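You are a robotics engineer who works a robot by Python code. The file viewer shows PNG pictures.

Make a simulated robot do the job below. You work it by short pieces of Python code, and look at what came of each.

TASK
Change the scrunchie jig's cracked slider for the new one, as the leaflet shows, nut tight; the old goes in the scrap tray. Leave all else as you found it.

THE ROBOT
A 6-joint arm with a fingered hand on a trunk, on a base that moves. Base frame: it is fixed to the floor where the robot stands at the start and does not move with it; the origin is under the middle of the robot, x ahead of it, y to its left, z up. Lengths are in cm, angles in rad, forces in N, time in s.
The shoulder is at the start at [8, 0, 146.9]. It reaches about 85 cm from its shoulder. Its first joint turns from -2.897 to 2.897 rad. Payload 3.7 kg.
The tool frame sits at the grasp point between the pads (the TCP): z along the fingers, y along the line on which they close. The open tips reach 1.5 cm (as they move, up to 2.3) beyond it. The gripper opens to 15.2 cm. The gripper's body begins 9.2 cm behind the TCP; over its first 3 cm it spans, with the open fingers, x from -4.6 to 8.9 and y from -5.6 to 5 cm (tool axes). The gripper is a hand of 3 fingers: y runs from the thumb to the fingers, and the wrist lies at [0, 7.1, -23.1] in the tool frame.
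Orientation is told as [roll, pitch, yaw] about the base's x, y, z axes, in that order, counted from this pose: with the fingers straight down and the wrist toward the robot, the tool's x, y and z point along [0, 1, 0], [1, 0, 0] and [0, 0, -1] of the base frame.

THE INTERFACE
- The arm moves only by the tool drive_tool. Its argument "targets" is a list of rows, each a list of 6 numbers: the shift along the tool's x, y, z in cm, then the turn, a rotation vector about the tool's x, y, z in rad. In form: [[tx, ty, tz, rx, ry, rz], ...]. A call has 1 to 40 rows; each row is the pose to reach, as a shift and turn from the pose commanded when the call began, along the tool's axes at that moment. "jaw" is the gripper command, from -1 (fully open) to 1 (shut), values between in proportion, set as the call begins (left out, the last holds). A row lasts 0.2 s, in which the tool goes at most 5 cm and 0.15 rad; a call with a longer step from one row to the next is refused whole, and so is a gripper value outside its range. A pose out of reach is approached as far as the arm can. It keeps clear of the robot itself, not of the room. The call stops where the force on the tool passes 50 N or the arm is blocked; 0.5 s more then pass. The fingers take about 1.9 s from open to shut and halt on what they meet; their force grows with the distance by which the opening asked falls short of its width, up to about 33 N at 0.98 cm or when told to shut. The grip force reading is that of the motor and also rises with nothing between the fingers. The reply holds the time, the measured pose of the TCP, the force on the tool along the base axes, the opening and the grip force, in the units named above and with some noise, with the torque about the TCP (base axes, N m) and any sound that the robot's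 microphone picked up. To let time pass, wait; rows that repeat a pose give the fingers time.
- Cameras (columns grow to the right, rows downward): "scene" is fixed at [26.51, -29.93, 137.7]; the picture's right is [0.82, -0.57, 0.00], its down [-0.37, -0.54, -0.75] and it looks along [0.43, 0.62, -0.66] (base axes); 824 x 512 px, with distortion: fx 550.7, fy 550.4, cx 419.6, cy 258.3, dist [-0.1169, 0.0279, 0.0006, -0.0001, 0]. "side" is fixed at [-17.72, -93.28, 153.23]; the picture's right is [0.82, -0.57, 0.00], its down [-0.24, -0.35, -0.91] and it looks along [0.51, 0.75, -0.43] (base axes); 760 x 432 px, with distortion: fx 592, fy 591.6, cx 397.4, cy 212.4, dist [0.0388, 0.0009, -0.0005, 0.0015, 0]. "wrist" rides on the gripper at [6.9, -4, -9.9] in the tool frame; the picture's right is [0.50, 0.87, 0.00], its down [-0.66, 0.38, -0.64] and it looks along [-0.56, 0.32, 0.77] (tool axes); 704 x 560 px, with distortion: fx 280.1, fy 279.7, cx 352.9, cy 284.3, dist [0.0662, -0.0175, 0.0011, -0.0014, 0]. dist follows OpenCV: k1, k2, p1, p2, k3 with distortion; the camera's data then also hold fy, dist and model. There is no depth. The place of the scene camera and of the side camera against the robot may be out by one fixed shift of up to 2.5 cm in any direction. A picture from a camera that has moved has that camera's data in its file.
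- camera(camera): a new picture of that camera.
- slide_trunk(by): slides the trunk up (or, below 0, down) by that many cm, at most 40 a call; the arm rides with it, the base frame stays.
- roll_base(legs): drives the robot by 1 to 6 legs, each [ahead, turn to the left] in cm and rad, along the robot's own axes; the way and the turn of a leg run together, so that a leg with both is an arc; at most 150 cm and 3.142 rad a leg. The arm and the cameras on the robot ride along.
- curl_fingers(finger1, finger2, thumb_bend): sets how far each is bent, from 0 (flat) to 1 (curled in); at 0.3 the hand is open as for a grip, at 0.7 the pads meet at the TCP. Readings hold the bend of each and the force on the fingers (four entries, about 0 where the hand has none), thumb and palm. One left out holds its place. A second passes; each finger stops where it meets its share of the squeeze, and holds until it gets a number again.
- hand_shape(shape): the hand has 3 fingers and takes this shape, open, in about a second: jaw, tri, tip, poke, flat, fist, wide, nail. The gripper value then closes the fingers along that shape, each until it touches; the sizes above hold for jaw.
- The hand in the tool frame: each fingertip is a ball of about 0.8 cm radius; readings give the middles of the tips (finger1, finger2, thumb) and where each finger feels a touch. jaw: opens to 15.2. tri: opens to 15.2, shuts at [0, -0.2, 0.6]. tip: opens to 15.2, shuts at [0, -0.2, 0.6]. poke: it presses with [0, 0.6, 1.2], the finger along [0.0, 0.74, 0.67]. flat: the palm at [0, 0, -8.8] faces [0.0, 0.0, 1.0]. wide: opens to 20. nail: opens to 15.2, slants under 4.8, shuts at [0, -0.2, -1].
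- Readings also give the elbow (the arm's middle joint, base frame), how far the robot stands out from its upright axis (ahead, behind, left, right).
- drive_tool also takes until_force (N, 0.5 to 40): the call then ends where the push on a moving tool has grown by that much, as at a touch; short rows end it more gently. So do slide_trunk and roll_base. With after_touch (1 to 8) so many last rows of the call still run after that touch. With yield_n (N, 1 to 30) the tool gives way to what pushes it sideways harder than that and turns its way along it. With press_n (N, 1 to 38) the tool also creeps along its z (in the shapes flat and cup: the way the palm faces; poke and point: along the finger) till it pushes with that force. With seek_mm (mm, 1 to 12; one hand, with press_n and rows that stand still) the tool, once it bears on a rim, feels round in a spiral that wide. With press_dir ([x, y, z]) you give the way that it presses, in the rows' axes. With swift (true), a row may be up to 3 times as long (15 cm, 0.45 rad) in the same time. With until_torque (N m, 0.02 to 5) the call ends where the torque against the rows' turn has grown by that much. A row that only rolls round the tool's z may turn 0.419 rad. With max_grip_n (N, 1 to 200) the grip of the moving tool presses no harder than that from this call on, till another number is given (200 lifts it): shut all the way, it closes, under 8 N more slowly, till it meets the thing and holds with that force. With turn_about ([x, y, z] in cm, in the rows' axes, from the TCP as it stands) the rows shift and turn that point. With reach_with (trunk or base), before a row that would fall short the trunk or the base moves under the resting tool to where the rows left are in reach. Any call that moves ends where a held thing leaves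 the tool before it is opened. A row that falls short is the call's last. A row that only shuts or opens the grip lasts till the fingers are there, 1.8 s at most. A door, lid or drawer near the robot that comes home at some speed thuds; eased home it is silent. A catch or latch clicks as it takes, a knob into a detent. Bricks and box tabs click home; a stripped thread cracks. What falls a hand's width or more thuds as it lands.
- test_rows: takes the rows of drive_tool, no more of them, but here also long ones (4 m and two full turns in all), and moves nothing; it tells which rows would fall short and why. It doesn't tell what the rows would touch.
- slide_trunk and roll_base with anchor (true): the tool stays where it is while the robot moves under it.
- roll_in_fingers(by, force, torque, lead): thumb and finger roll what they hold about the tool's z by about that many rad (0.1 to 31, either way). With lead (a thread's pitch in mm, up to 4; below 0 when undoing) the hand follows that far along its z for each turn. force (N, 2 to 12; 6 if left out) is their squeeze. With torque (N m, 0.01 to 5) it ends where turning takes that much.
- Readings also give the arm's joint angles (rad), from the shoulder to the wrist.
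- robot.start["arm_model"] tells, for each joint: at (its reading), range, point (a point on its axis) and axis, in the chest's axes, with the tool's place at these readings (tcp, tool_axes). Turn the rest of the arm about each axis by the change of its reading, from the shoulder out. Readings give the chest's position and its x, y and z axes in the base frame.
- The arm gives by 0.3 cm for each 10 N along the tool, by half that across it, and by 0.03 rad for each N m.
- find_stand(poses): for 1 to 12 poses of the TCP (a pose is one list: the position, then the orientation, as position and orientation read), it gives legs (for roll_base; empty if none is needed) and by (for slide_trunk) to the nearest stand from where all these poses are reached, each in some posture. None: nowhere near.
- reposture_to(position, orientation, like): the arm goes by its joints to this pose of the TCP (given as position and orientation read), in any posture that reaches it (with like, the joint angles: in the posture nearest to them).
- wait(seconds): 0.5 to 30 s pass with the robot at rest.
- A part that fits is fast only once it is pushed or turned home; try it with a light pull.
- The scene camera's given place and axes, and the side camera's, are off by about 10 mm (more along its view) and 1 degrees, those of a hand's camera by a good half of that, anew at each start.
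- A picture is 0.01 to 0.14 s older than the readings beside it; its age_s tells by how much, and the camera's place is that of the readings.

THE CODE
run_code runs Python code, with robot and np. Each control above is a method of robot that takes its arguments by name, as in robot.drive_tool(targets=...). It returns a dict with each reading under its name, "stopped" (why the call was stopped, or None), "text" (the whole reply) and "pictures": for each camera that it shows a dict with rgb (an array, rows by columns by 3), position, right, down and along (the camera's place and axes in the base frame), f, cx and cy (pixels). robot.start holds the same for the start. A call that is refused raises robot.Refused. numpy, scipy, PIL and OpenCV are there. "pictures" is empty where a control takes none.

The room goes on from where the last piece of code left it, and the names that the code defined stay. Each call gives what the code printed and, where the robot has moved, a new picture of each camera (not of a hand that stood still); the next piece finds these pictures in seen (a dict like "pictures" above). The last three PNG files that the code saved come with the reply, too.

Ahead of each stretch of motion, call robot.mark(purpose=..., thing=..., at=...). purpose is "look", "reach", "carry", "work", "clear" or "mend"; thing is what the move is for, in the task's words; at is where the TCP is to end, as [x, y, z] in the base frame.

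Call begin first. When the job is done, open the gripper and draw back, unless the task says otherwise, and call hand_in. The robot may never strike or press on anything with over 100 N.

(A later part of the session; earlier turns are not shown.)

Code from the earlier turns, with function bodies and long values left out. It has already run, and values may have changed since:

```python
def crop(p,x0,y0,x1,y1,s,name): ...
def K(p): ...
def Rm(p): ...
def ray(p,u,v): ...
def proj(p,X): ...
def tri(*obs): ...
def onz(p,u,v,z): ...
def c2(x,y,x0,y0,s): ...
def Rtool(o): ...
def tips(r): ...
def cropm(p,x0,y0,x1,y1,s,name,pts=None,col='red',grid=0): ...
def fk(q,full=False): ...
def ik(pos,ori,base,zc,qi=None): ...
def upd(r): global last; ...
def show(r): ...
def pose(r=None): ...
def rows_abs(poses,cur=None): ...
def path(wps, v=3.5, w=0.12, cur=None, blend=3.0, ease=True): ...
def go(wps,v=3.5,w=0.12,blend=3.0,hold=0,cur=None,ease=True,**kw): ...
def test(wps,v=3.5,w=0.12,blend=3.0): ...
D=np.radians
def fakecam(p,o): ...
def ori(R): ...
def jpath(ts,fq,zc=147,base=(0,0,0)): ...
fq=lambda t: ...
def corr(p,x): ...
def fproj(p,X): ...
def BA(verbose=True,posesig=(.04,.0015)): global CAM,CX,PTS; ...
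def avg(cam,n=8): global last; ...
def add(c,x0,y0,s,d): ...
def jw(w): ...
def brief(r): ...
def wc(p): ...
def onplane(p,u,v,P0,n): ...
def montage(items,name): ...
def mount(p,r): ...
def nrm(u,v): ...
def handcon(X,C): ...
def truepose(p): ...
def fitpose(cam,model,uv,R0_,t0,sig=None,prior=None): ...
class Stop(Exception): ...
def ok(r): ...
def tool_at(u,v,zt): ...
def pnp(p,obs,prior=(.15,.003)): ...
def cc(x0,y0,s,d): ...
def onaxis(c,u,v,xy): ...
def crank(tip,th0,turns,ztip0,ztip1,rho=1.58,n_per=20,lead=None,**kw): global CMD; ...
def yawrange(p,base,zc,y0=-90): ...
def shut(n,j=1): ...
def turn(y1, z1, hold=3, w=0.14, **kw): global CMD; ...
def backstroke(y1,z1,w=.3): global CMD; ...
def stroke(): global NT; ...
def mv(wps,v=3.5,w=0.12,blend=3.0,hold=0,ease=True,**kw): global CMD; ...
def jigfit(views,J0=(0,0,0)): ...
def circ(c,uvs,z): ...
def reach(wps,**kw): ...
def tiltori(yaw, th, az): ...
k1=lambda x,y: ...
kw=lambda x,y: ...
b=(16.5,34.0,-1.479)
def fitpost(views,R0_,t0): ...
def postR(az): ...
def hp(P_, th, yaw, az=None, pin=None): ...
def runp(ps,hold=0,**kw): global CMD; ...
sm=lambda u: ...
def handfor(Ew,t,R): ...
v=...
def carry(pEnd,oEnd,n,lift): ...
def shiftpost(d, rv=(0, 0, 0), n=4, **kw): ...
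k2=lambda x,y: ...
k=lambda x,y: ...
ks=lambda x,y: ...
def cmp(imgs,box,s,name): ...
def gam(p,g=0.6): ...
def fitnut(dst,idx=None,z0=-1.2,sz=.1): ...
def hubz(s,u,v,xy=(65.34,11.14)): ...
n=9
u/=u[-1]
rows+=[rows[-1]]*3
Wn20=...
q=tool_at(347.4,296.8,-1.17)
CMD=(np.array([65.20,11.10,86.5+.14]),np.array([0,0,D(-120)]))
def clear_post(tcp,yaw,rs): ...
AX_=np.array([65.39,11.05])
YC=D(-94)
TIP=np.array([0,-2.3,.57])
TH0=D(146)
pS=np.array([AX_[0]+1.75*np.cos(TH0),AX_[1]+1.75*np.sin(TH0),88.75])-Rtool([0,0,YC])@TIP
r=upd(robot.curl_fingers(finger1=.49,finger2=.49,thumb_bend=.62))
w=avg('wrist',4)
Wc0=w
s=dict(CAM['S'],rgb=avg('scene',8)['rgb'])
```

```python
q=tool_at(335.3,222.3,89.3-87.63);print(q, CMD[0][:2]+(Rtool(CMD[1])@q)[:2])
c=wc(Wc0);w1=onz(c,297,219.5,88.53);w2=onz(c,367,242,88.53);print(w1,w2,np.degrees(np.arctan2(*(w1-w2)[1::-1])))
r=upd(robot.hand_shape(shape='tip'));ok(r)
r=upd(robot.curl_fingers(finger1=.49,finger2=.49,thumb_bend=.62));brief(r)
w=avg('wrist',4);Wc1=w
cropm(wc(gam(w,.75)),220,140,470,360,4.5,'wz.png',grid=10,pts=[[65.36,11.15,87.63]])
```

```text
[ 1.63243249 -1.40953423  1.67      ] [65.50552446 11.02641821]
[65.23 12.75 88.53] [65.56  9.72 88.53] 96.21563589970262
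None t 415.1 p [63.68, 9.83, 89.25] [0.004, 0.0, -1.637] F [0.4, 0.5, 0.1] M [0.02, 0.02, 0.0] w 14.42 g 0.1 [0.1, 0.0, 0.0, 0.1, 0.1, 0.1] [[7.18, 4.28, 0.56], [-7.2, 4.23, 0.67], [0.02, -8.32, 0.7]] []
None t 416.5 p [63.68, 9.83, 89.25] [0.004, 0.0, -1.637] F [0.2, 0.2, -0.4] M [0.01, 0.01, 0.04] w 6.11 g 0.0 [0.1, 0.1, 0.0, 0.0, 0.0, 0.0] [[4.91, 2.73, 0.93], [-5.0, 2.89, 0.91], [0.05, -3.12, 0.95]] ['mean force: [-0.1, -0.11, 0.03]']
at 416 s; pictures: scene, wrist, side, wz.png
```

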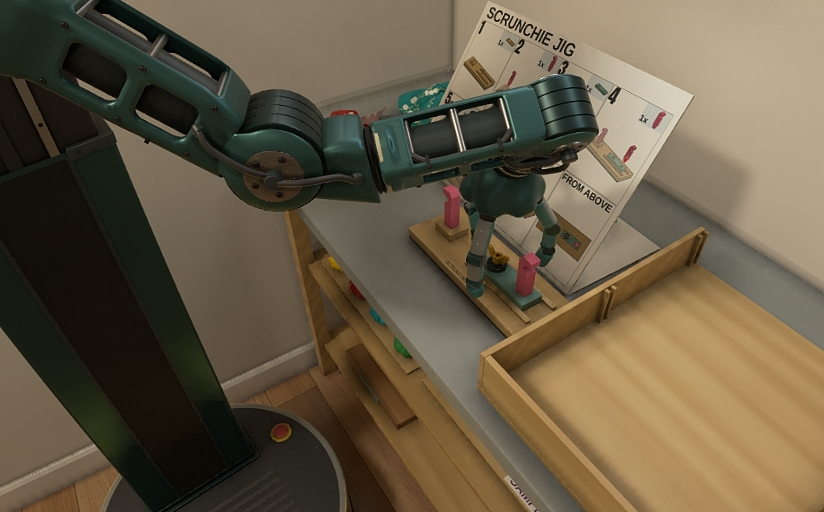

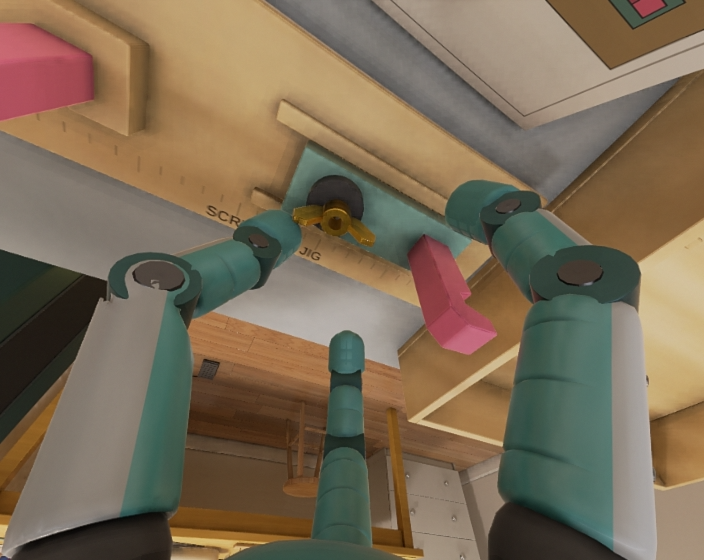

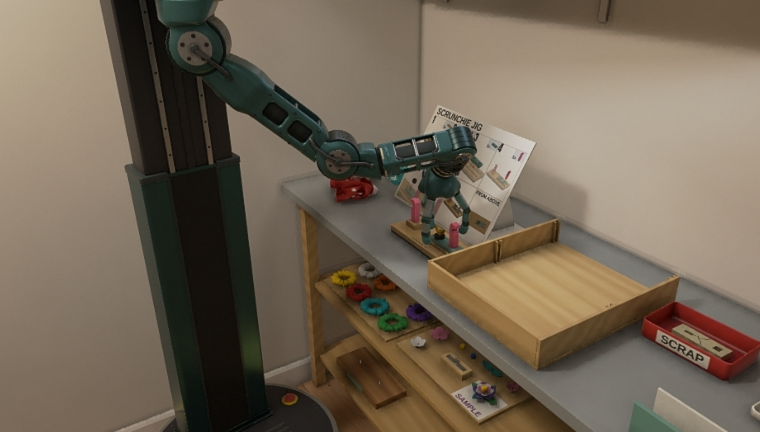

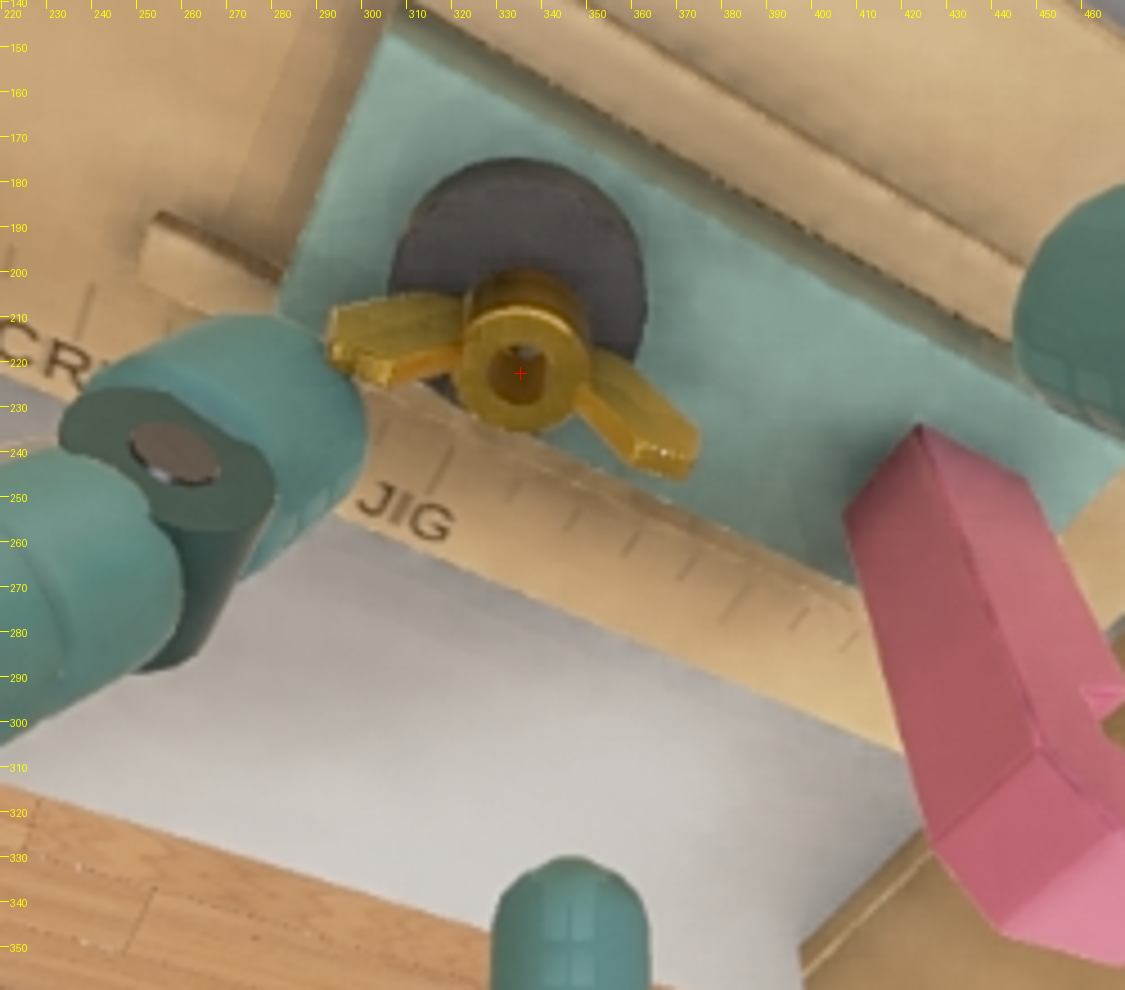

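```python
TIP=np.array([0.03,-3.1,.93]);AX_=np.array([65.46,11.04])
cl=[clear_post(np.array([65.35+1.7*np.cos(D(t)),11.12+1.7*np.sin(D(t)),87.8+.6])-Rtool([0,0,YC])@TIP*[1,1,0],-94,(5.7,5.7,3.1)) for t in range(0,360,15)];print(min(cl))
def crank2(th0,turns,z0,z1,rho=1.7,n_per=16,first=False,hold=0,**kw):
    global CMD
    o=np.array([0,0,YC]);t=Rtool(o)@TIP;n=int(np.ceil(abs(turns)*n_per));ps=[]
    for i in range(0 if first else 1,n+1):
        th=th0+2*np.pi*turns*i/n;z=z0+(z1-z0)*i/n
        ps.append((np.array([AX_[0]+rho*np.cos(th),AX_[1]+rho*np.sin(th),z])-t,o))
    r=runp(ps,hold,**kw)
    return r,th0+2*np.pi*turns
robot.mark(purpose='work',thing='wing nut',at=[64.3,9.3,89.0])
r,TH=crank2(D(128),-1.0,88.2,88.08,first=True,until_force=7);brief(r)
w=avg('wrist',4);Wc2=w
cropm(wc(gam(w,.75)),220,140,470,360,4.5,'wz.png',grid=10,pts=[[65.36,11.15,87.51]])
s=dict(CAM['S'],rgb=avg('scene',8)['rgb']);Sc2=s;cropm(gam(s,.75),467,230,537,290,14,'sz.png',pts=[PTS['stud']],grid=10)
print(truepose(w),r['joint angles'],tips(r)[2])
```

```text
1.4493421734491476
stopped in row 5: the force on the tool changed by as much as was asked; the commanded pose now lies on the row's line, as far along as the tool got t 418.2 p [65.38, 9.62, 89.12] [-0.006, 0.0, -1.635] F [0.3, -0.6, 0.9] M [0.01, -0.02, -0.02] w 5.13 g 0.1 [0.1, 0.0, 0.1, 0.1, 0.1, 0.0] [[4.19, 2.37, 0.59], [-4.26, 2.44, 0.59], [0.01, -2.78, 0.79]] ["joints allow a turn about the tool's z of: [1.571, -0.524]", "stopped in row 5: the force on the tool changed by as much as was asked; the commanded pose now lies on the row's line, as far along as the tool got"]
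(array([65.19217014,  9.71874981, 89.09501036]), array([-3.97382926e-03,  6.50187991e-04, -1.63459169e+00])) [-1.023, 0.794, 0.0, 0.871, 0.675, -1.897, 1.328] [65.56361262 12.39393476 88.32995422]
at 418 s; pictures: scene, wrist, side, wz.png, sz.png
```

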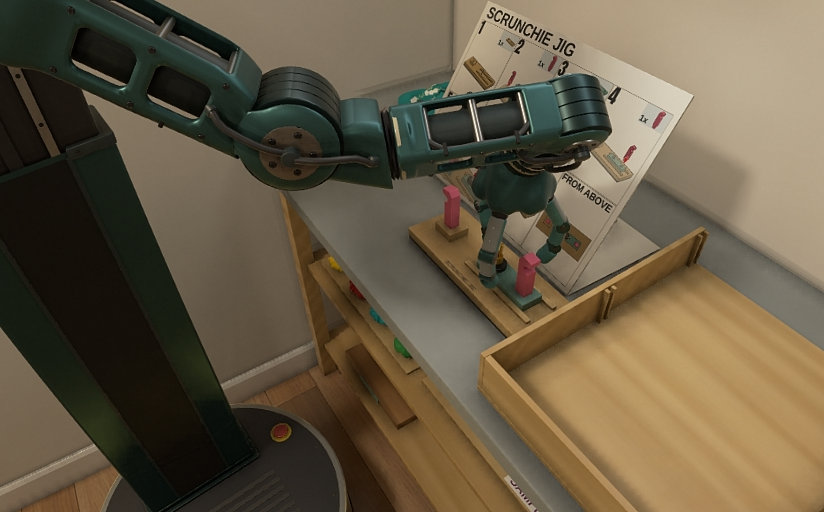

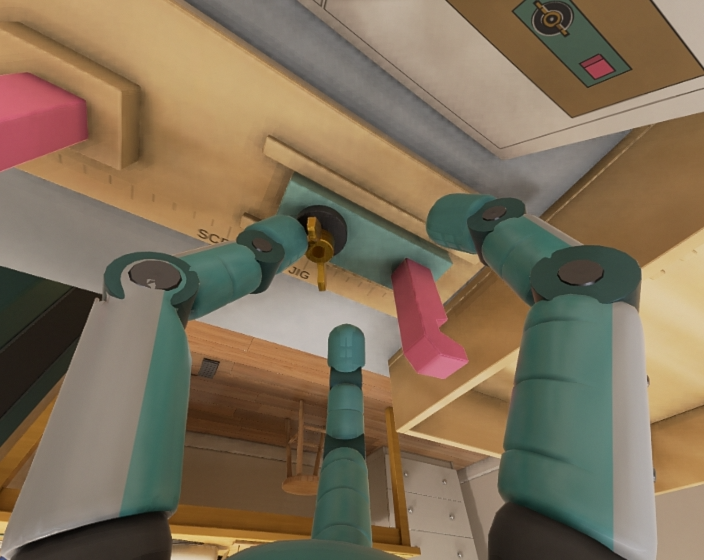

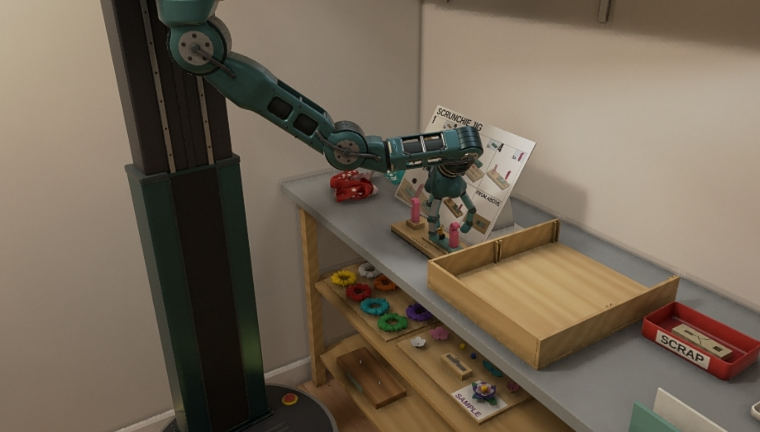

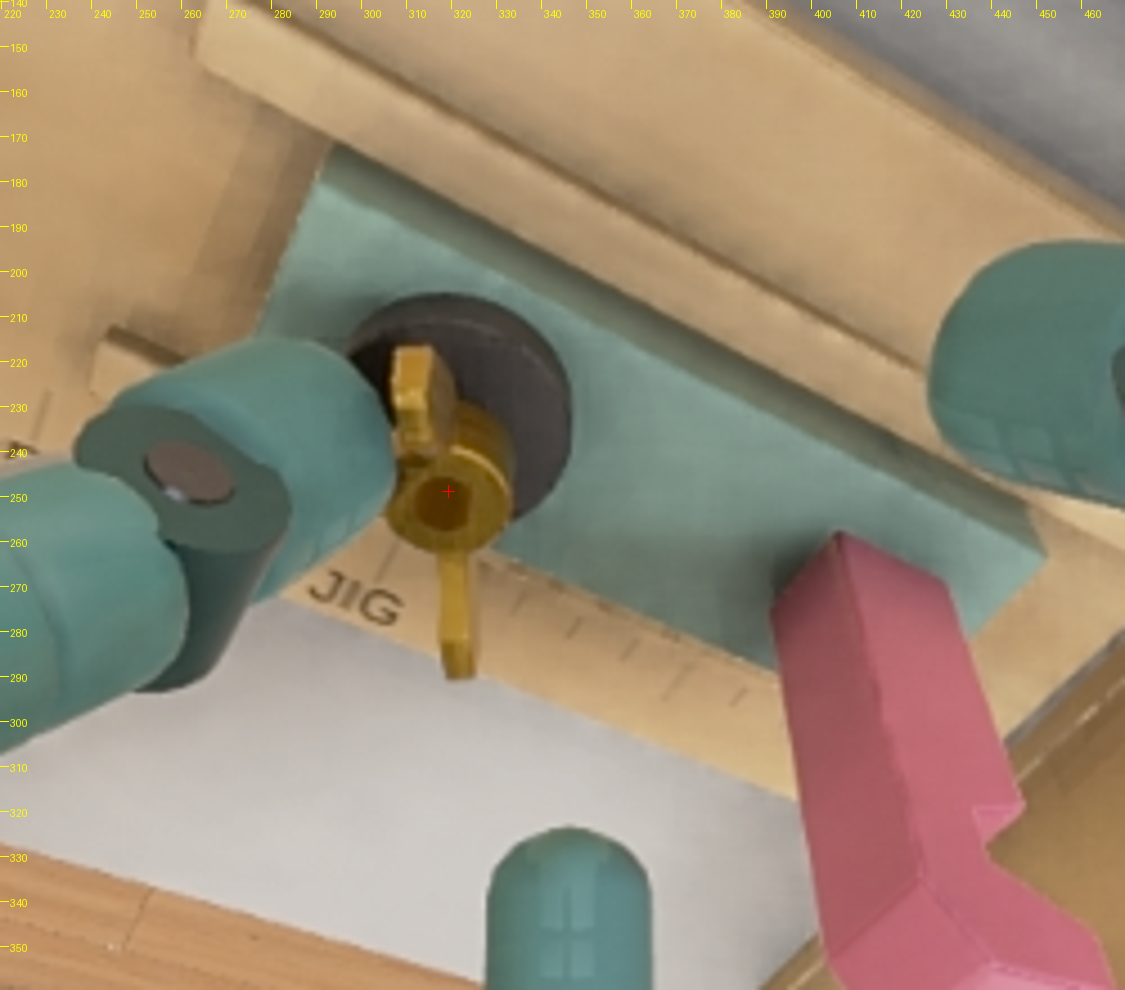

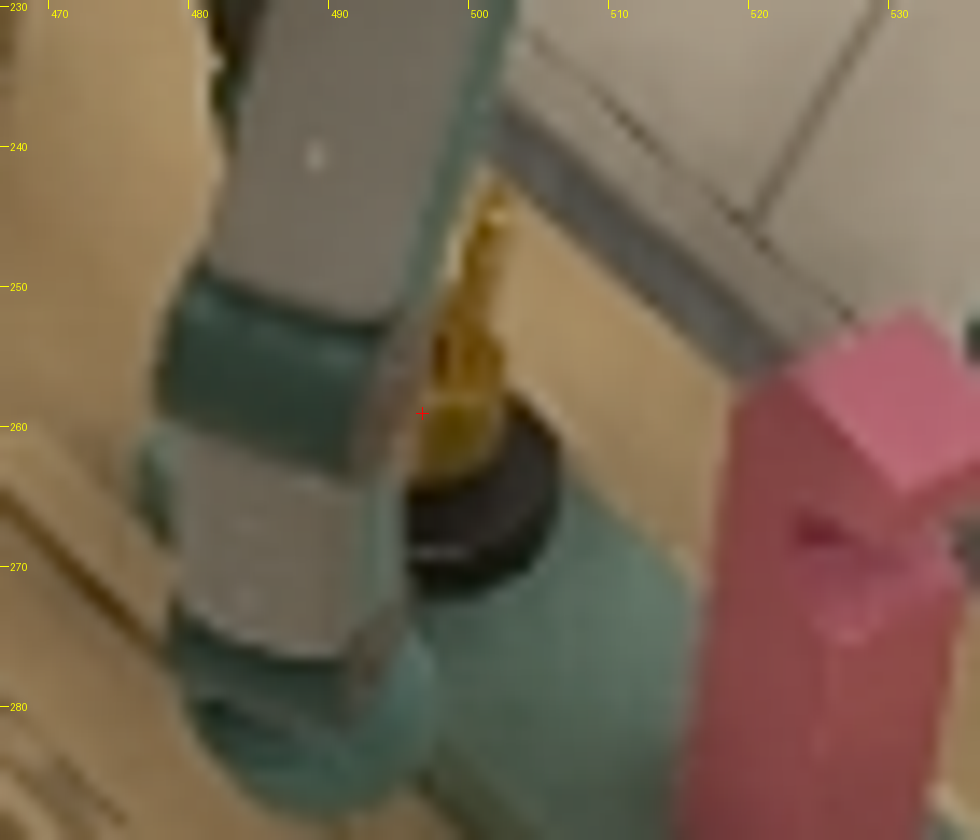

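```python
q=tool_at(318.3,251.2,1.5);print('hub in tool',q)
w1=tool_at(311,222.5,.6)-q;w2=tool_at(321,286.5,.6)-q;ww=Rtool([0,0,YC])@(w1-w2);print('wing az',np.degrees(np.arctan2(ww[1],ww[0])))
r=upd(robot.curl_fingers(thumb_bend=.595));brief(r)
w=avg('wrist',3);Wc3=w
cropm(wc(gam(w,.75)),220,140,470,360,4.5,'wz.png',grid=10)
T=np.array(r['fingertips'][2]);d_=Rtool([0,0,YC])@(T-q);print('thumb rel',d_,np.hypot(*d_[:2]),np.degrees(np.arctan2(d_[1],d_[0])))
print(CMD,pose(r),truepose(w), CMD[0][:2]+(Rtool([0,0,YC])@q)[:2])
```

```text
hub in tool [-0.01130234 -1.43596371  1.5       ]
wing az 28.686164317831164
None t 419.1 p [65.11, 9.68, 89.0] [-0.006, 0.0, -1.635] F [-0.1, 0.9, 0.2] M [0.0, -0.04, -0.06] w 5.27 g 0.0 [0.0, 0.0, 0.0, 0.0, 0.0, 0.0] [[4.19, 2.37, 0.59], [-4.26, 2.44, 0.59], [-0.02, -2.9, 0.63]] ['mean force: [0.09, 0.1, 0.12]']
thumb rel [0.09344954 1.46107669 0.87      ] 1.4640621218205727 86.34038315624865
(array([65.38,  9.62, 89.12]), array([-0.006,  0.   , -1.635])) (array([65.11,  9.68, 89.  ]), array([-0.006,  0.   , -1.635])) (array([65.31629172,  9.6922883 , 88.99445877]), array([-3.75950458e-03,  4.14509304e-04, -1.63681127e+00])) [65.46889296 11.05325419]
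at 419 s; pictures: scene, wrist, side, wz.png
```

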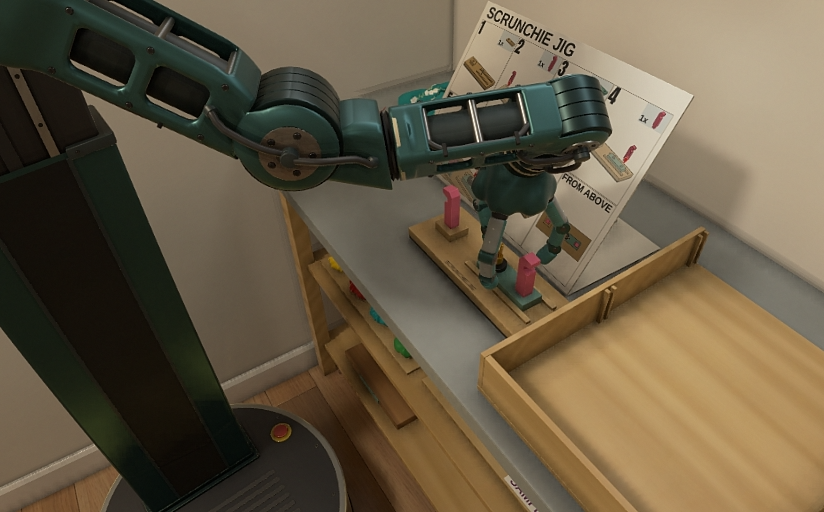

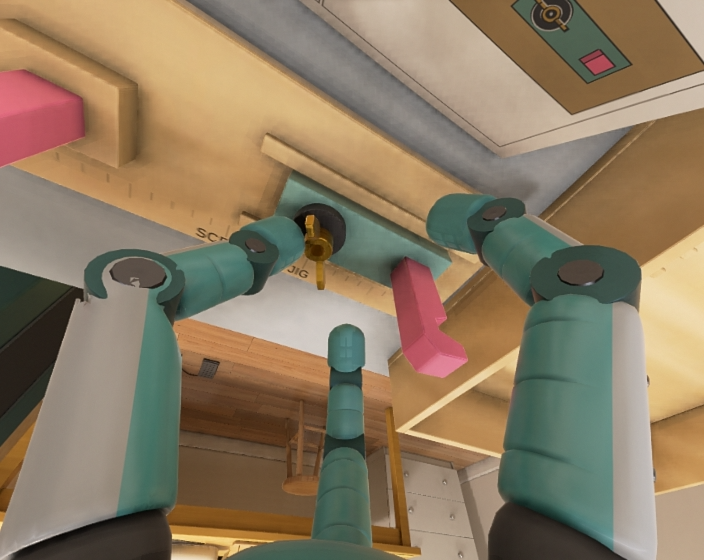

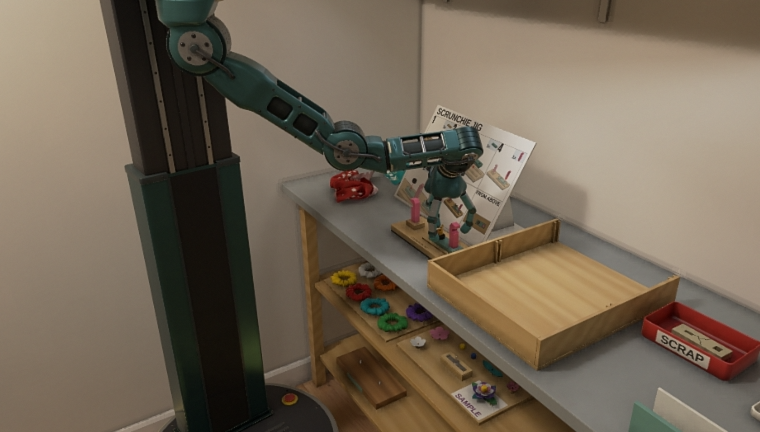

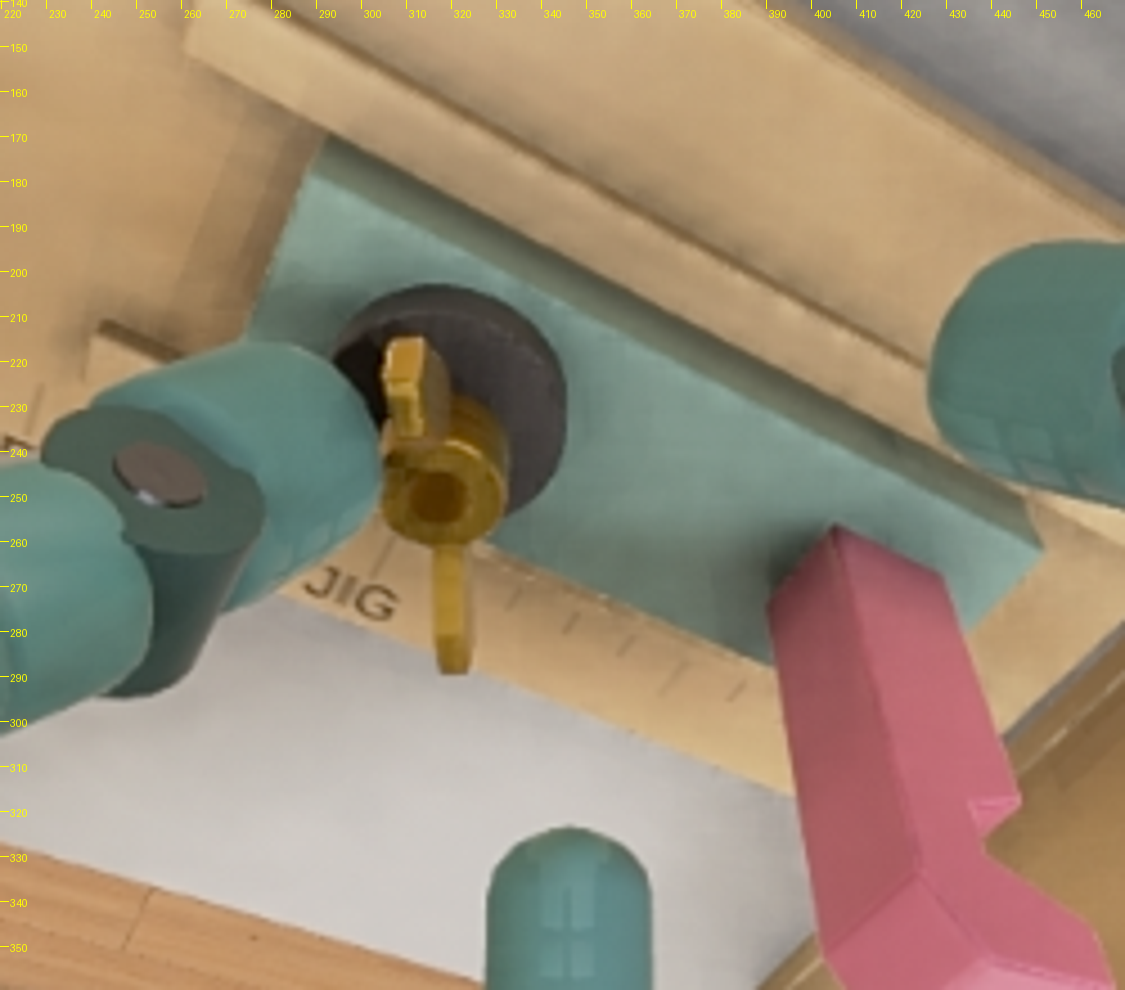

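```python
CMD=(np.array([65.30,9.66,89.05]),np.array([0,0,YC]))
q=tool_at(316.8,250,1.44);AX_=CMD[0][:2]+(Rtool(CMD[1])@q)[:2];print(q,AX_)
TIP=np.array([-.01,-2.86,.61])
r,TH=crank2(D(72),-1.0,88.2,88.07,rho=1.72,first=True,until_force=7);brief(r)
w=avg('wrist',4);Wc4=w
cropm(wc(gam(w,.75)),220,140,470,360,4.5,'wz.png',grid=10,pts=[[65.36,11.15,87.49]])
print(truepose(w),r['joint angles'],tips(r)[2])
```

```text
[ 0.05253737 -1.53759756  1.44      ] [65.45966678 11.19018723]
None t 424.2 p [65.75, 10.02, 88.7] [-0.002, 0.001, -1.632] F [0.4, 2.2, 0.7] M [0.04, 0.02, 0.05] w 5.76 g 1.5 [0.1, 0.1, 0.1, 0.0, 2.3, 0.0] [[4.19, 2.37, 0.59], [-4.26, 2.44, 0.59], [-0.07, -3.55, 0.84]] ['touch: [-, -, [-0.25, -2.88, 0.95]]', "joints allow a turn about the tool's z of: [1.571, -0.349]"]
(array([65.75548778,  9.98440865, 88.65331348]), array([-2.72654020e-03,  1.40566869e-03, -1.63444790e+00])) [-1.031, 0.81, 0.0, 0.826, 0.674, -1.868, 1.314] [65.89564303 13.56857397 87.8636921 ]
at 424 s; pictures: scene, wrist, side, wz.png
```

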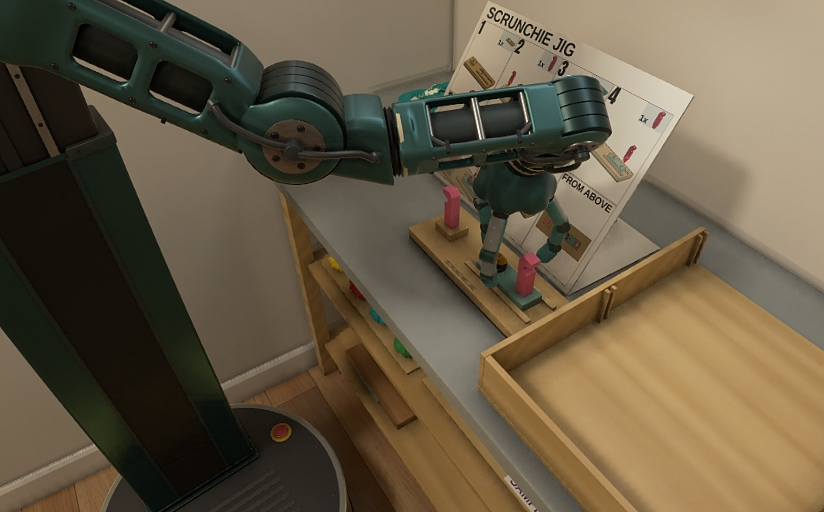

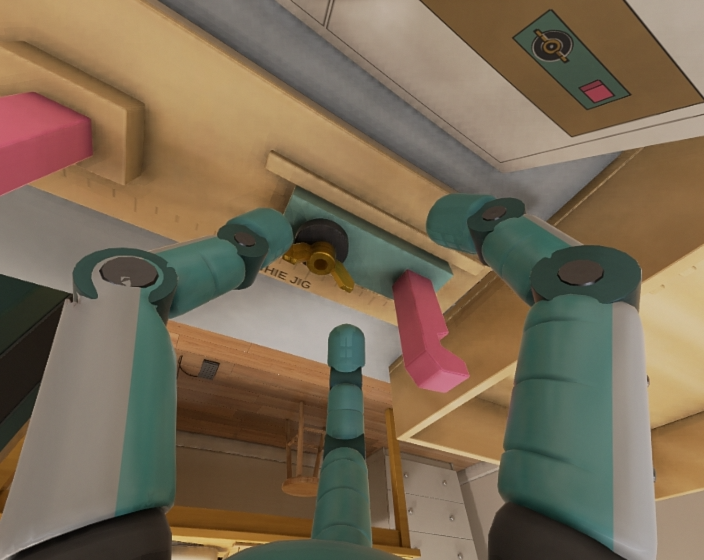

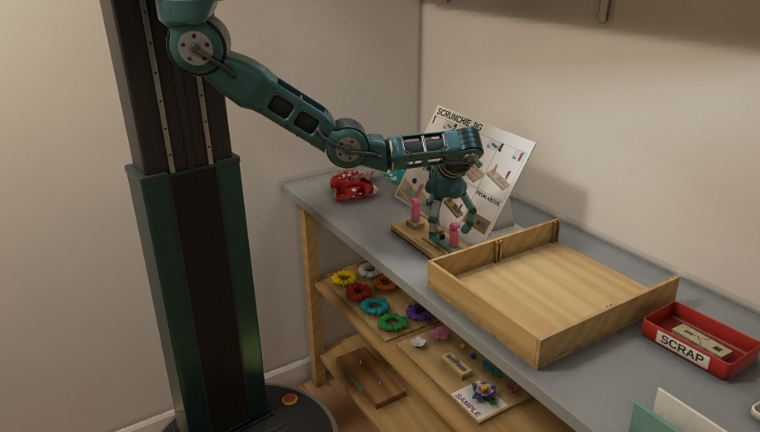

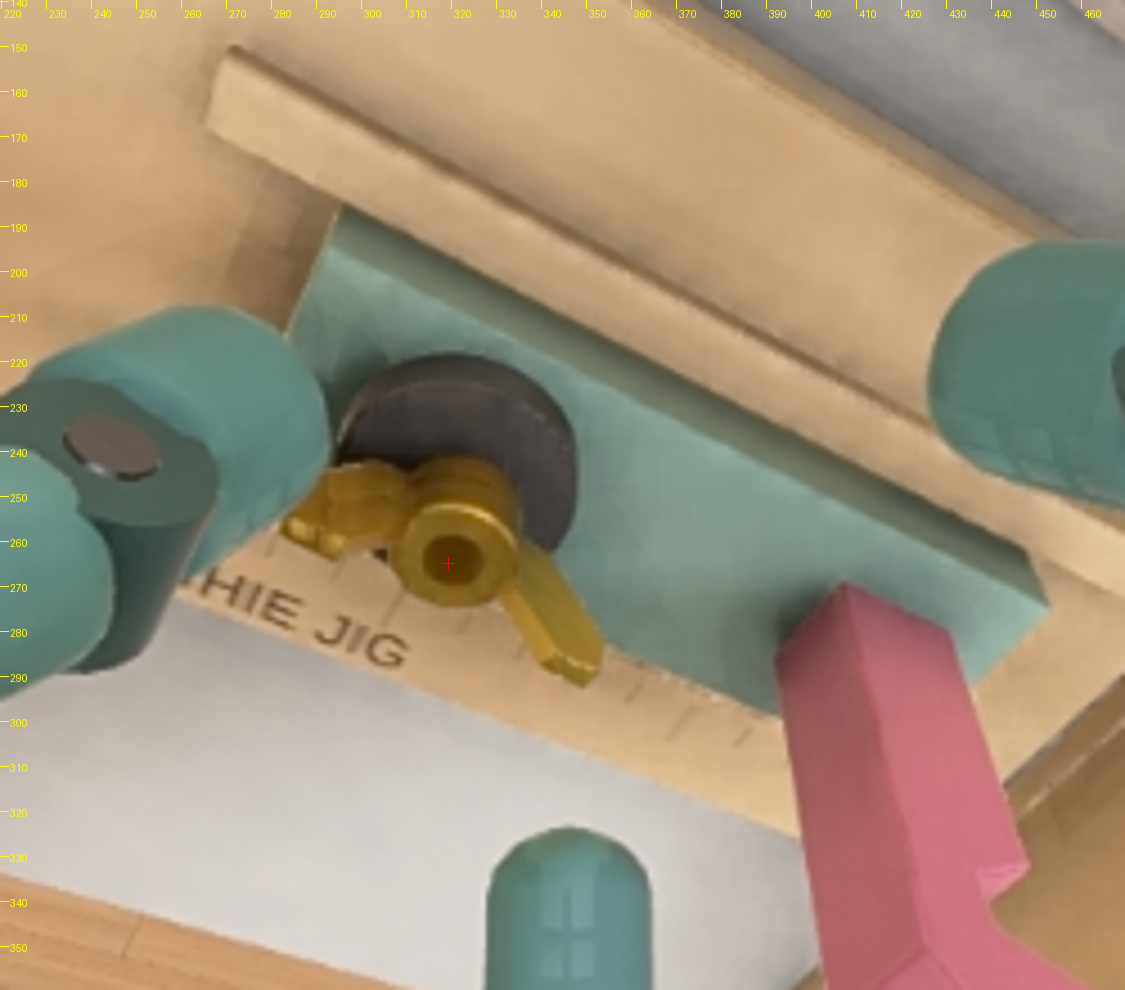

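```python
q=tool_at(320.3,264,88.68-87.53);print(q,CMD,CMD[0][:2]+(Rtool(CMD[1])@q)[:2])
w1=tool_at(287.5,258.5,.25)-q;w2=tool_at(345,288,.25)-q;ww=Rtool([0,0,YC])@(w1-w2);print('wing az',np.degrees(np.arctan2(ww[1],ww[0])))
# quasi-static check of the thumb's real radius for several stiffnesses
from scipy.optimize import brentq
ey=np.array([np.cos(D(86)),np.sin(D(86))])
def cmdtip(th,rho,A,ph=D(32)): return rho*np.array([np.cos(th),np.sin(th)])-A*np.cos(th-ph)*ey
def real(pc,ct):
    d=0
    for i in range(200):
        p=pc+d*ey;rr=np.linalg.norm(p);th=np.arctan2(p[1],p[0]);rr_=max(rr,1.0)
        phi=th-np.arcsin(.85/rr_);arm=min(np.sqrt(rr_**2-.85**2),1.83)
        n=np.array([-np.sin(phi),np.cos(phi)]);d+=.2*(ct/arm*n@ey-d)
    return rr
for rho,A in ((1.72,0),(1.6,.45),(1.6,.6),(1.55,.5)):
    print(rho,A,[(ct,round(min(v:=[real(cmdtip(t,rho,A),ct) for t in np.linspace(0,6.28,36)]),2),round(max(v),2)) for ct in (.3,.6,.9,1.2,1.5)])
```

```text
[-0.39018434 -1.11594073  1.15      ] (array([65.80164814,  9.97227369, 88.68      ]), array([ 0.       ,  0.       , -1.6406095])) [65.49025835 11.11271392]
wing az 81.43945436768779
1.72 0 [(0.3, np.float64(1.67), np.float64(1.85)), (0.6, np.float64(1.6), np.float64(1.96)), (0.9, np.float64(1.53), np.float64(2.05)), (1.2, np.float64(1.43), np.float64(2.15)), (1.5, np.float64(1.27), np.float64(2.25))]
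1.6 0.45 [(0.3, np.float64(1.45), np.float64(1.65)), (0.6, np.float64(1.57), np.float64(1.6)), (0.9, np.float64(1.51), np.float64(1.7)), (1.2, np.float64(1.4), np.float64(1.79)), (1.5, np.float64(1.24), np.float64(1.88))]
1.6 0.6 [(0.3, np.float64(1.37), np.float64(1.69)), (0.6, np.float64(1.51), np.float64(1.63)), (0.9, np.float64(1.55), np.float64(1.63)), (1.2, np.float64(1.45), np.float64(1.72)), (1.5, np.float64(1.28), np.float64(1.8))]
1.55 0.5 [(0.3, np.float64(1.38), np.float64(1.61)), (0.6, np.float64(1.52), np.float64(1.55)), (0.9, np.float64(1.47), np.float64(1.64)), (1.2, np.float64(1.35), np.float64(1.73)), (1.5, np.float64(1.22), np.float64(1.82))]
at 424 s; pictures: none, as the robot has not moved
```

```python
AX_=np.array([65.48,11.11])
def crank3(th0,th1,z0,z1,rho=1.56,A=.55,ramp=None,n_per=14,hold=0,**kw):
    o=np.array([0,0,YC]);t=Rtool(o)@TIP;n=int(np.ceil(abs(th1-th0)/(2*np.pi)*n_per));ps=[]
    for i in range(1,n+1):
        th=th0+(th1-th0)*i/n;z=z0+(z1-z0)*i/n
        a=A if ramp is None else A*np.clip((th0-th)/ramp,0,1)**2
        ps.append((np.array([*(AX_+cmdtip(th,rho,a)),z])-t,o))
    return runp(ps,hold,**kw)
r=crank3(D(72),D(-930),88.13,87.83,ramp=D(120),until_force=7);brief(r)
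w=avg('wrist',4);Wc5=w
cropm(wc(gam(w,.75)),220,140,470,360,4.5,'wz.png',grid=10,pts=[[65.36,11.15,87.25]])
s=dict(CAM['S'],rgb=avg('scene',10)['rgb']);Sc5=s;cropm(gam(s,.75),467,230,537,290,14,'sz.png',pts=[PTS['stud']],grid=10)
print(truepose(w),r['joint angles'],tips(r)[2])
```

```text
stopped in row 7: the force on the tool changed by as much as was asked; the commanded pose now lies on the row's line, as far along as the tool got t 426.7 p [65.81, 6.55, 88.79] [-0.003, 0.0, -1.638] F [0.0, 0.5, 1.1] M [-0.03, -0.01, 0.02] w 5.51 g 0.0 [0.0, 0.1, 0.0, 0.0, 0.1, 0.0] [[4.19, 2.37, 0.59], [-4.26, 2.44, 0.59], [-0.02, -3.25, 0.81]] ["joints allow a turn about the tool's z of: [1.745, -0.175]", "stopped in row 7: the force on the tool changed by as much as was asked; the commanded pose now lies on the row's line, as far along as the tool got"]
(array([65.95837278,  6.67426067, 88.76416709]), array([-1.48924508e-03,  1.54330527e-03, -1.63712735e+00])) [-0.979, 0.908, 0.0, 0.627, 0.644, -1.817, 1.21] [66.0058683   9.79416996 87.98006364]
at 427 s; pictures: scene, wrist, side, wz.png, sz.png
```

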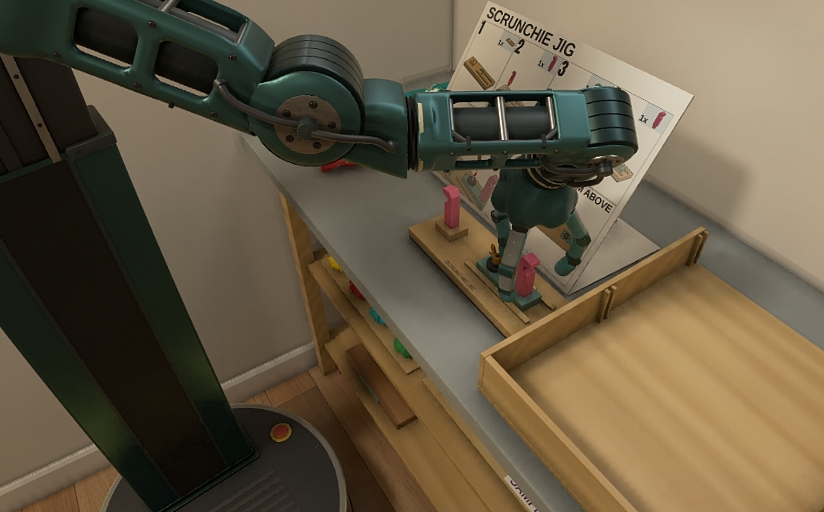

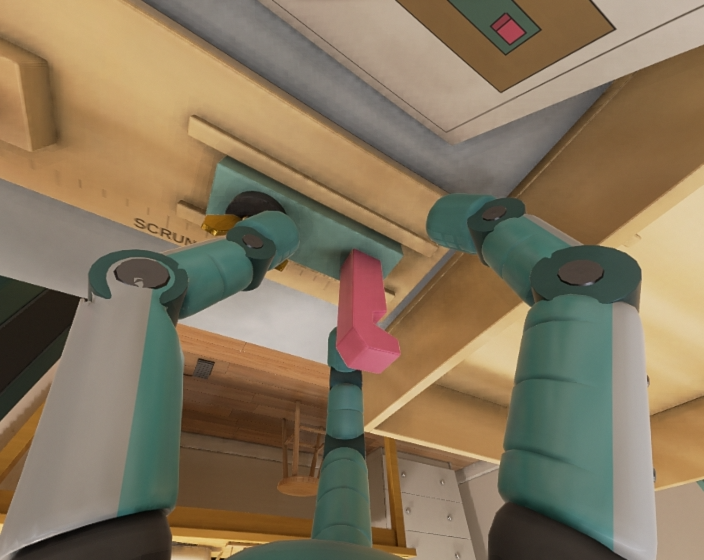

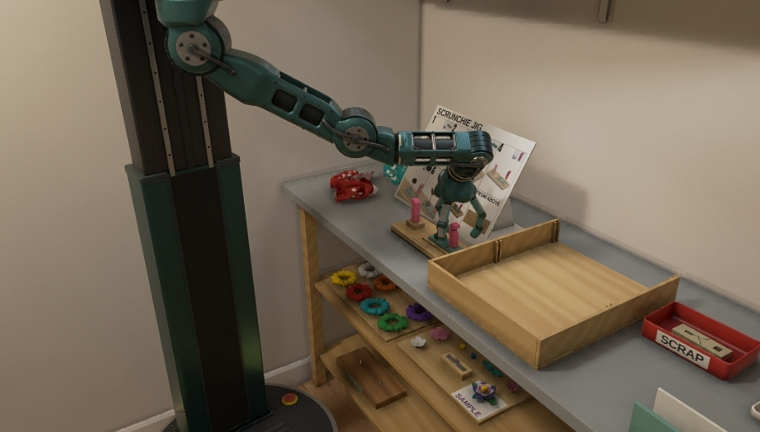

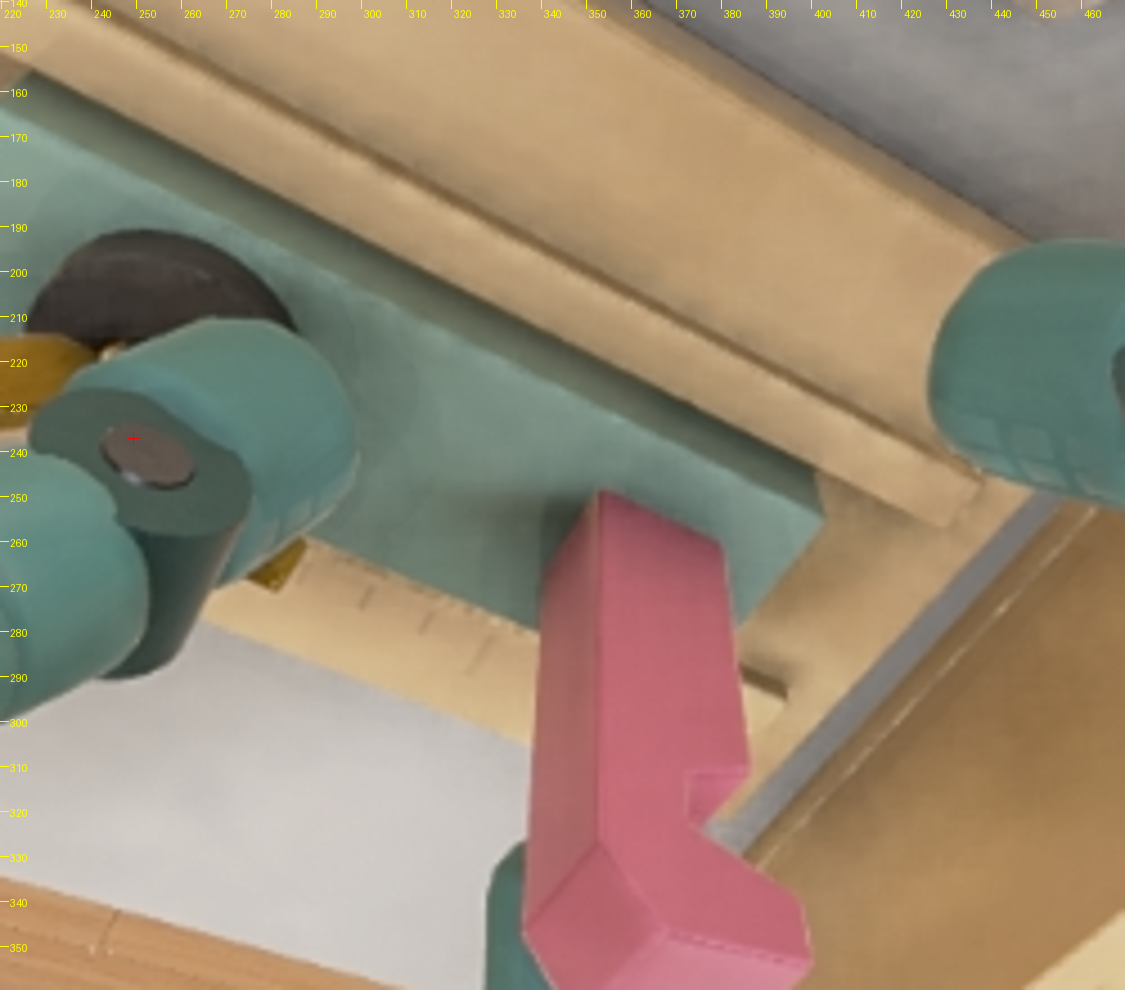

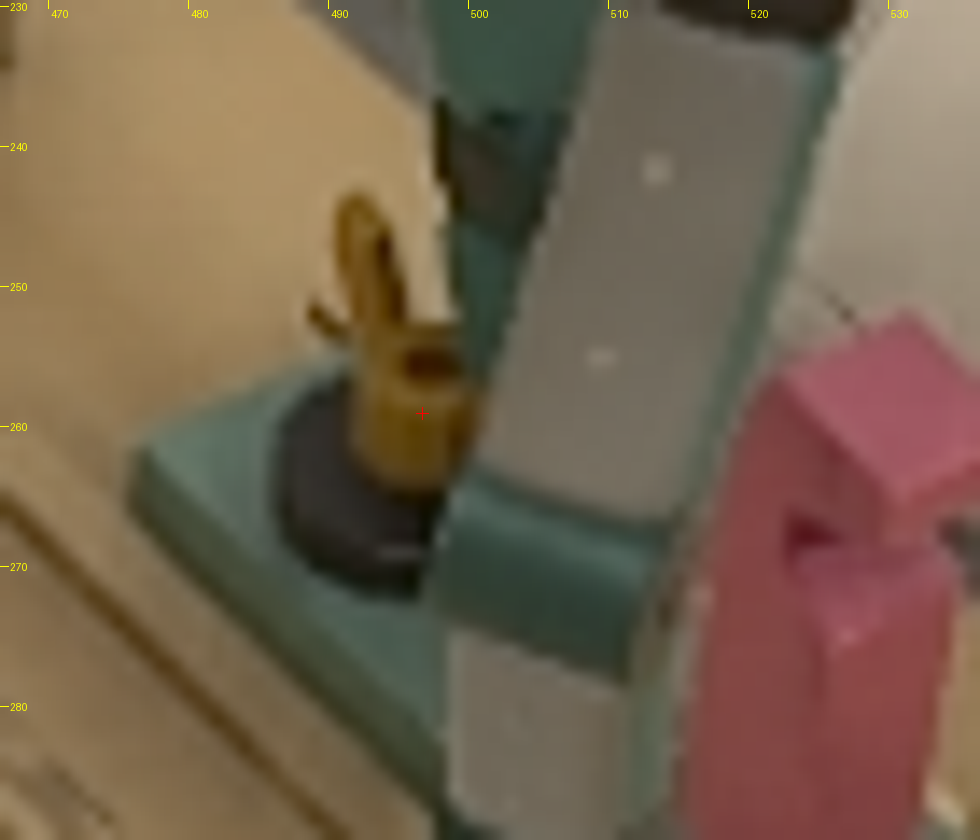

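```python
print(hubz(Sc5,497.6,255.4))
cropm(wc(gam(Wc5,.75)),190,180,320,290,8,'wz.png',grid=10,pts=[[65.4,11.15,87.53]]+[[65.4+1.6*np.cos(D(a)),11.15+1.6*np.sin(D(a)),88.43] for a in (81,261)])
for z in (88.2,88.0,87.8,87.6):
    out=[];qq=None
    for yw in (-123,-90,-75,-69,-63,-60):
        qq,e=ik([65.42,11.1,z],[0,0,D(yw)],b,134.38,qq);out.append((yw,round(qq[3],2),round(qq[5],2),round(e,2)))
    print(z,[tuple(float(x) for x in o) for o in out])
CMD=(np.array([65.93,6.6,88.78]),np.array([0,0,YC]))
wp=[[67.0,7.3,88.75,YC],[66.9,10.0,88.6,YC],[65.75,11.1,88.4,D(-92)]]
ps=path(wp,1.0,.12,CMD,1.2,True)
for p,o in ps:
    T=p+Rtool(o)@[0,-3.25,.8]
    dw=np.linalg.norm(T[:2]-[65.45+.29,11.1+1.83]);print(p.round(1),T.round(1),round(np.linalg.norm(T[:2]-[65.45,11.1]),2),round(dw,2),round(clear_post(p-[.08,-.05,0],np.degrees(o[2]),(4.85,4.85,3.25)),2))
```

```text
(np.float64(87.5), np.float64(0.06))
88.2 [(-123.0, 1.18, -1.66, 0.0), (-90.0, 0.86, -1.9, 0.0), (-75.0, 0.68, -1.97, 0.0), (-69.0, 0.59, -1.98, 0.0), (-63.0, 0.49, -1.98, 0.0), (-60.0, 0.43, -1.97, 0.0)]
88.0 [(-123.0, 1.17, -1.66, 0.0), (-90.0, 0.85, -1.9, 0.0), (-75.0, 0.67, -1.96, 0.0), (-69.0, 0.58, -1.97, 0.0), (-63.0, 0.47, -1.96, 0.0), (-60.0, 0.4, -1.95, 0.0)]
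87.8 [(-123.0, 1.17, -1.65, 0.0), (-90.0, 0.85, -1.89, 0.0), (-75.0, 0.66, -1.95, 0.0), (-69.0, 0.56, -1.96, 0.0), (-63.0, 0.45, -1.95, 0.0), (-60.0, 0.36, -1.93, 0.0)]
87.6 [(-123.0, 1.16, -1.65, 0.0), (-90.0, 0.84, -1.88, 0.0), (-75.0, 0.64, -1.94, 0.0), (-69.0, 0.55, -1.95, 0.0), (-63.0, 0.42, -1.93, 0.0), (-60.0, 0.31, -1.9, 0.0)]
[66.4  6.9 88.8] [66.6 10.1 88. ] 1.5 2.93 1.55
[66.9  7.7 88.7] [67.1 10.9 87.9] 1.68 2.46 1.03
[67.   8.6 88.7] [67.2 11.8 87.9] 1.88 1.8 0.99
[66.9  9.5 88.6] [67.1 12.8 87.8] 2.34 1.34 1.42
[66.5 10.4 88.5] [66.6 13.6 87.7] 2.81 1.15 2.2
[66.  10.9 88.4] [66.1 14.1 87.6] 3.09 1.25 2.8
[65.8 11.1 88.4] [65.9 14.3 87.6] 3.27 1.42 3.1
at 427 s; pictures: wz.png
```

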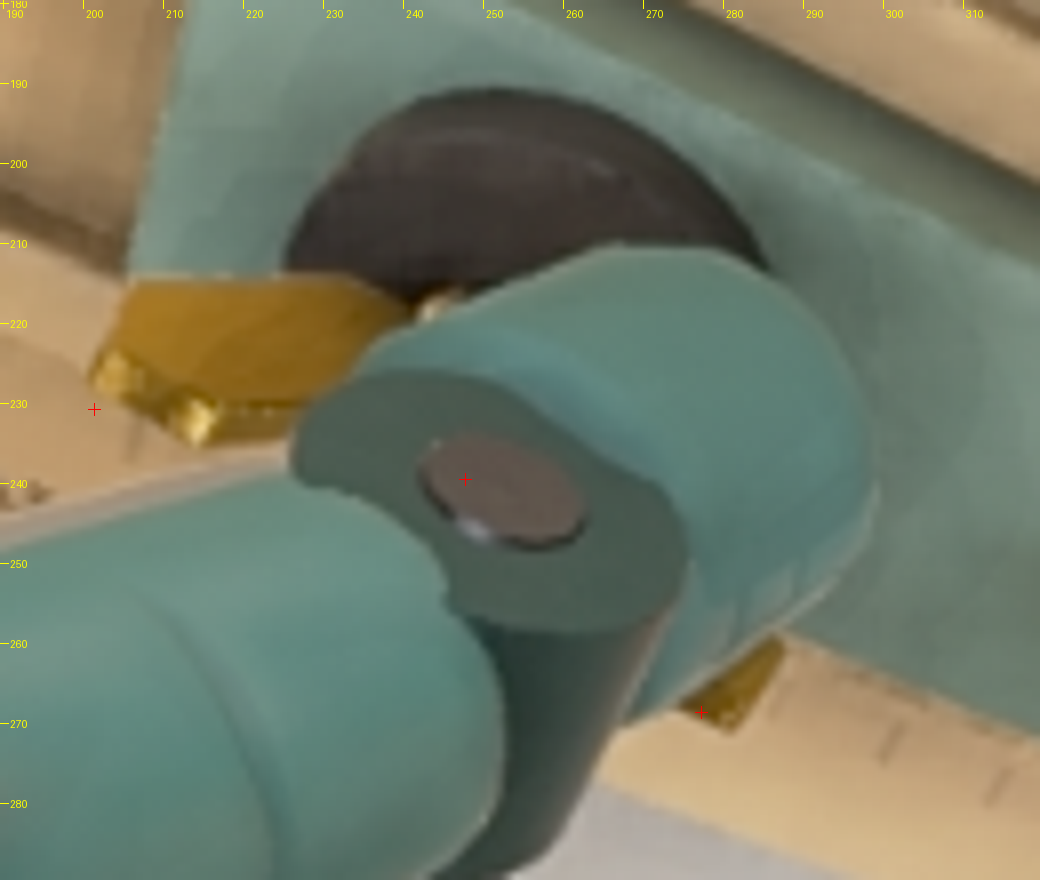

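```python
robot.mark(purpose='mend',thing='wing nut',at=[65.42,11.1,88.15])
r=mv([[67.05,7.3,88.8,YC],[67.0,10.3,88.65,YC],[65.6,11.25,88.3,D(-91)]],v=1.0,blend=1.2,until_force=5);ok(r)
AX_=np.array([65.43,11.10])
r=mv([[*AX_,88.13,D(-69)]],v=1,w=.13,jaw=jw(4.4),hold=1);ok(r)
w=avg('wrist',4);Ws0=w
cropm(wc(gam(w,.75)),270,205,430,345,6,'wz.png',grid=10,pts=[[*truepose(w)[0][:2],87.5]])
print(truepose(w),r['joint angles'])
```

```text
None t 429.6 p [65.6, 11.33, 88.23] [-0.002, -0.002, -1.583] F [-0.1, -1.0, -0.3] M [0.01, -0.04, 0.01] w 5.42 g 0.0 [0.1, 0.0, 0.0, 0.0, 0.1, 0.0] [[4.19, 2.37, 0.59], [-4.26, 2.44, 0.59], [0.05, -3.19, 0.91]] ["joints allow a turn about the tool's z of: [1.745, -0.524]"]
None t 431.2 p [65.38, 11.16, 88.14] [-0.006, 0.004, -1.206] F [-0.1, 0.1, -0.4] M [-0.03, -0.03, 0.0] w 4.41 g 0.0 [0.1, 0.1, 0.0, 0.1, 0.1, 0.0] [[2.61, 1.52, 0.66], [-2.8, 1.61, 0.7], [-0.02, -3.04, 0.59]] ["joints allow a turn about the tool's z of: [2.094, -0.175]"]
(array([65.45373342, 11.30019562, 88.01673389]), array([-0.00170735,  0.00632694, -1.20323262])) [-1.082, 0.934, 0.0, 0.543, 0.524, -1.957, 0.887]
at 431 s; pictures: scene, wrist, side, wz.png
```

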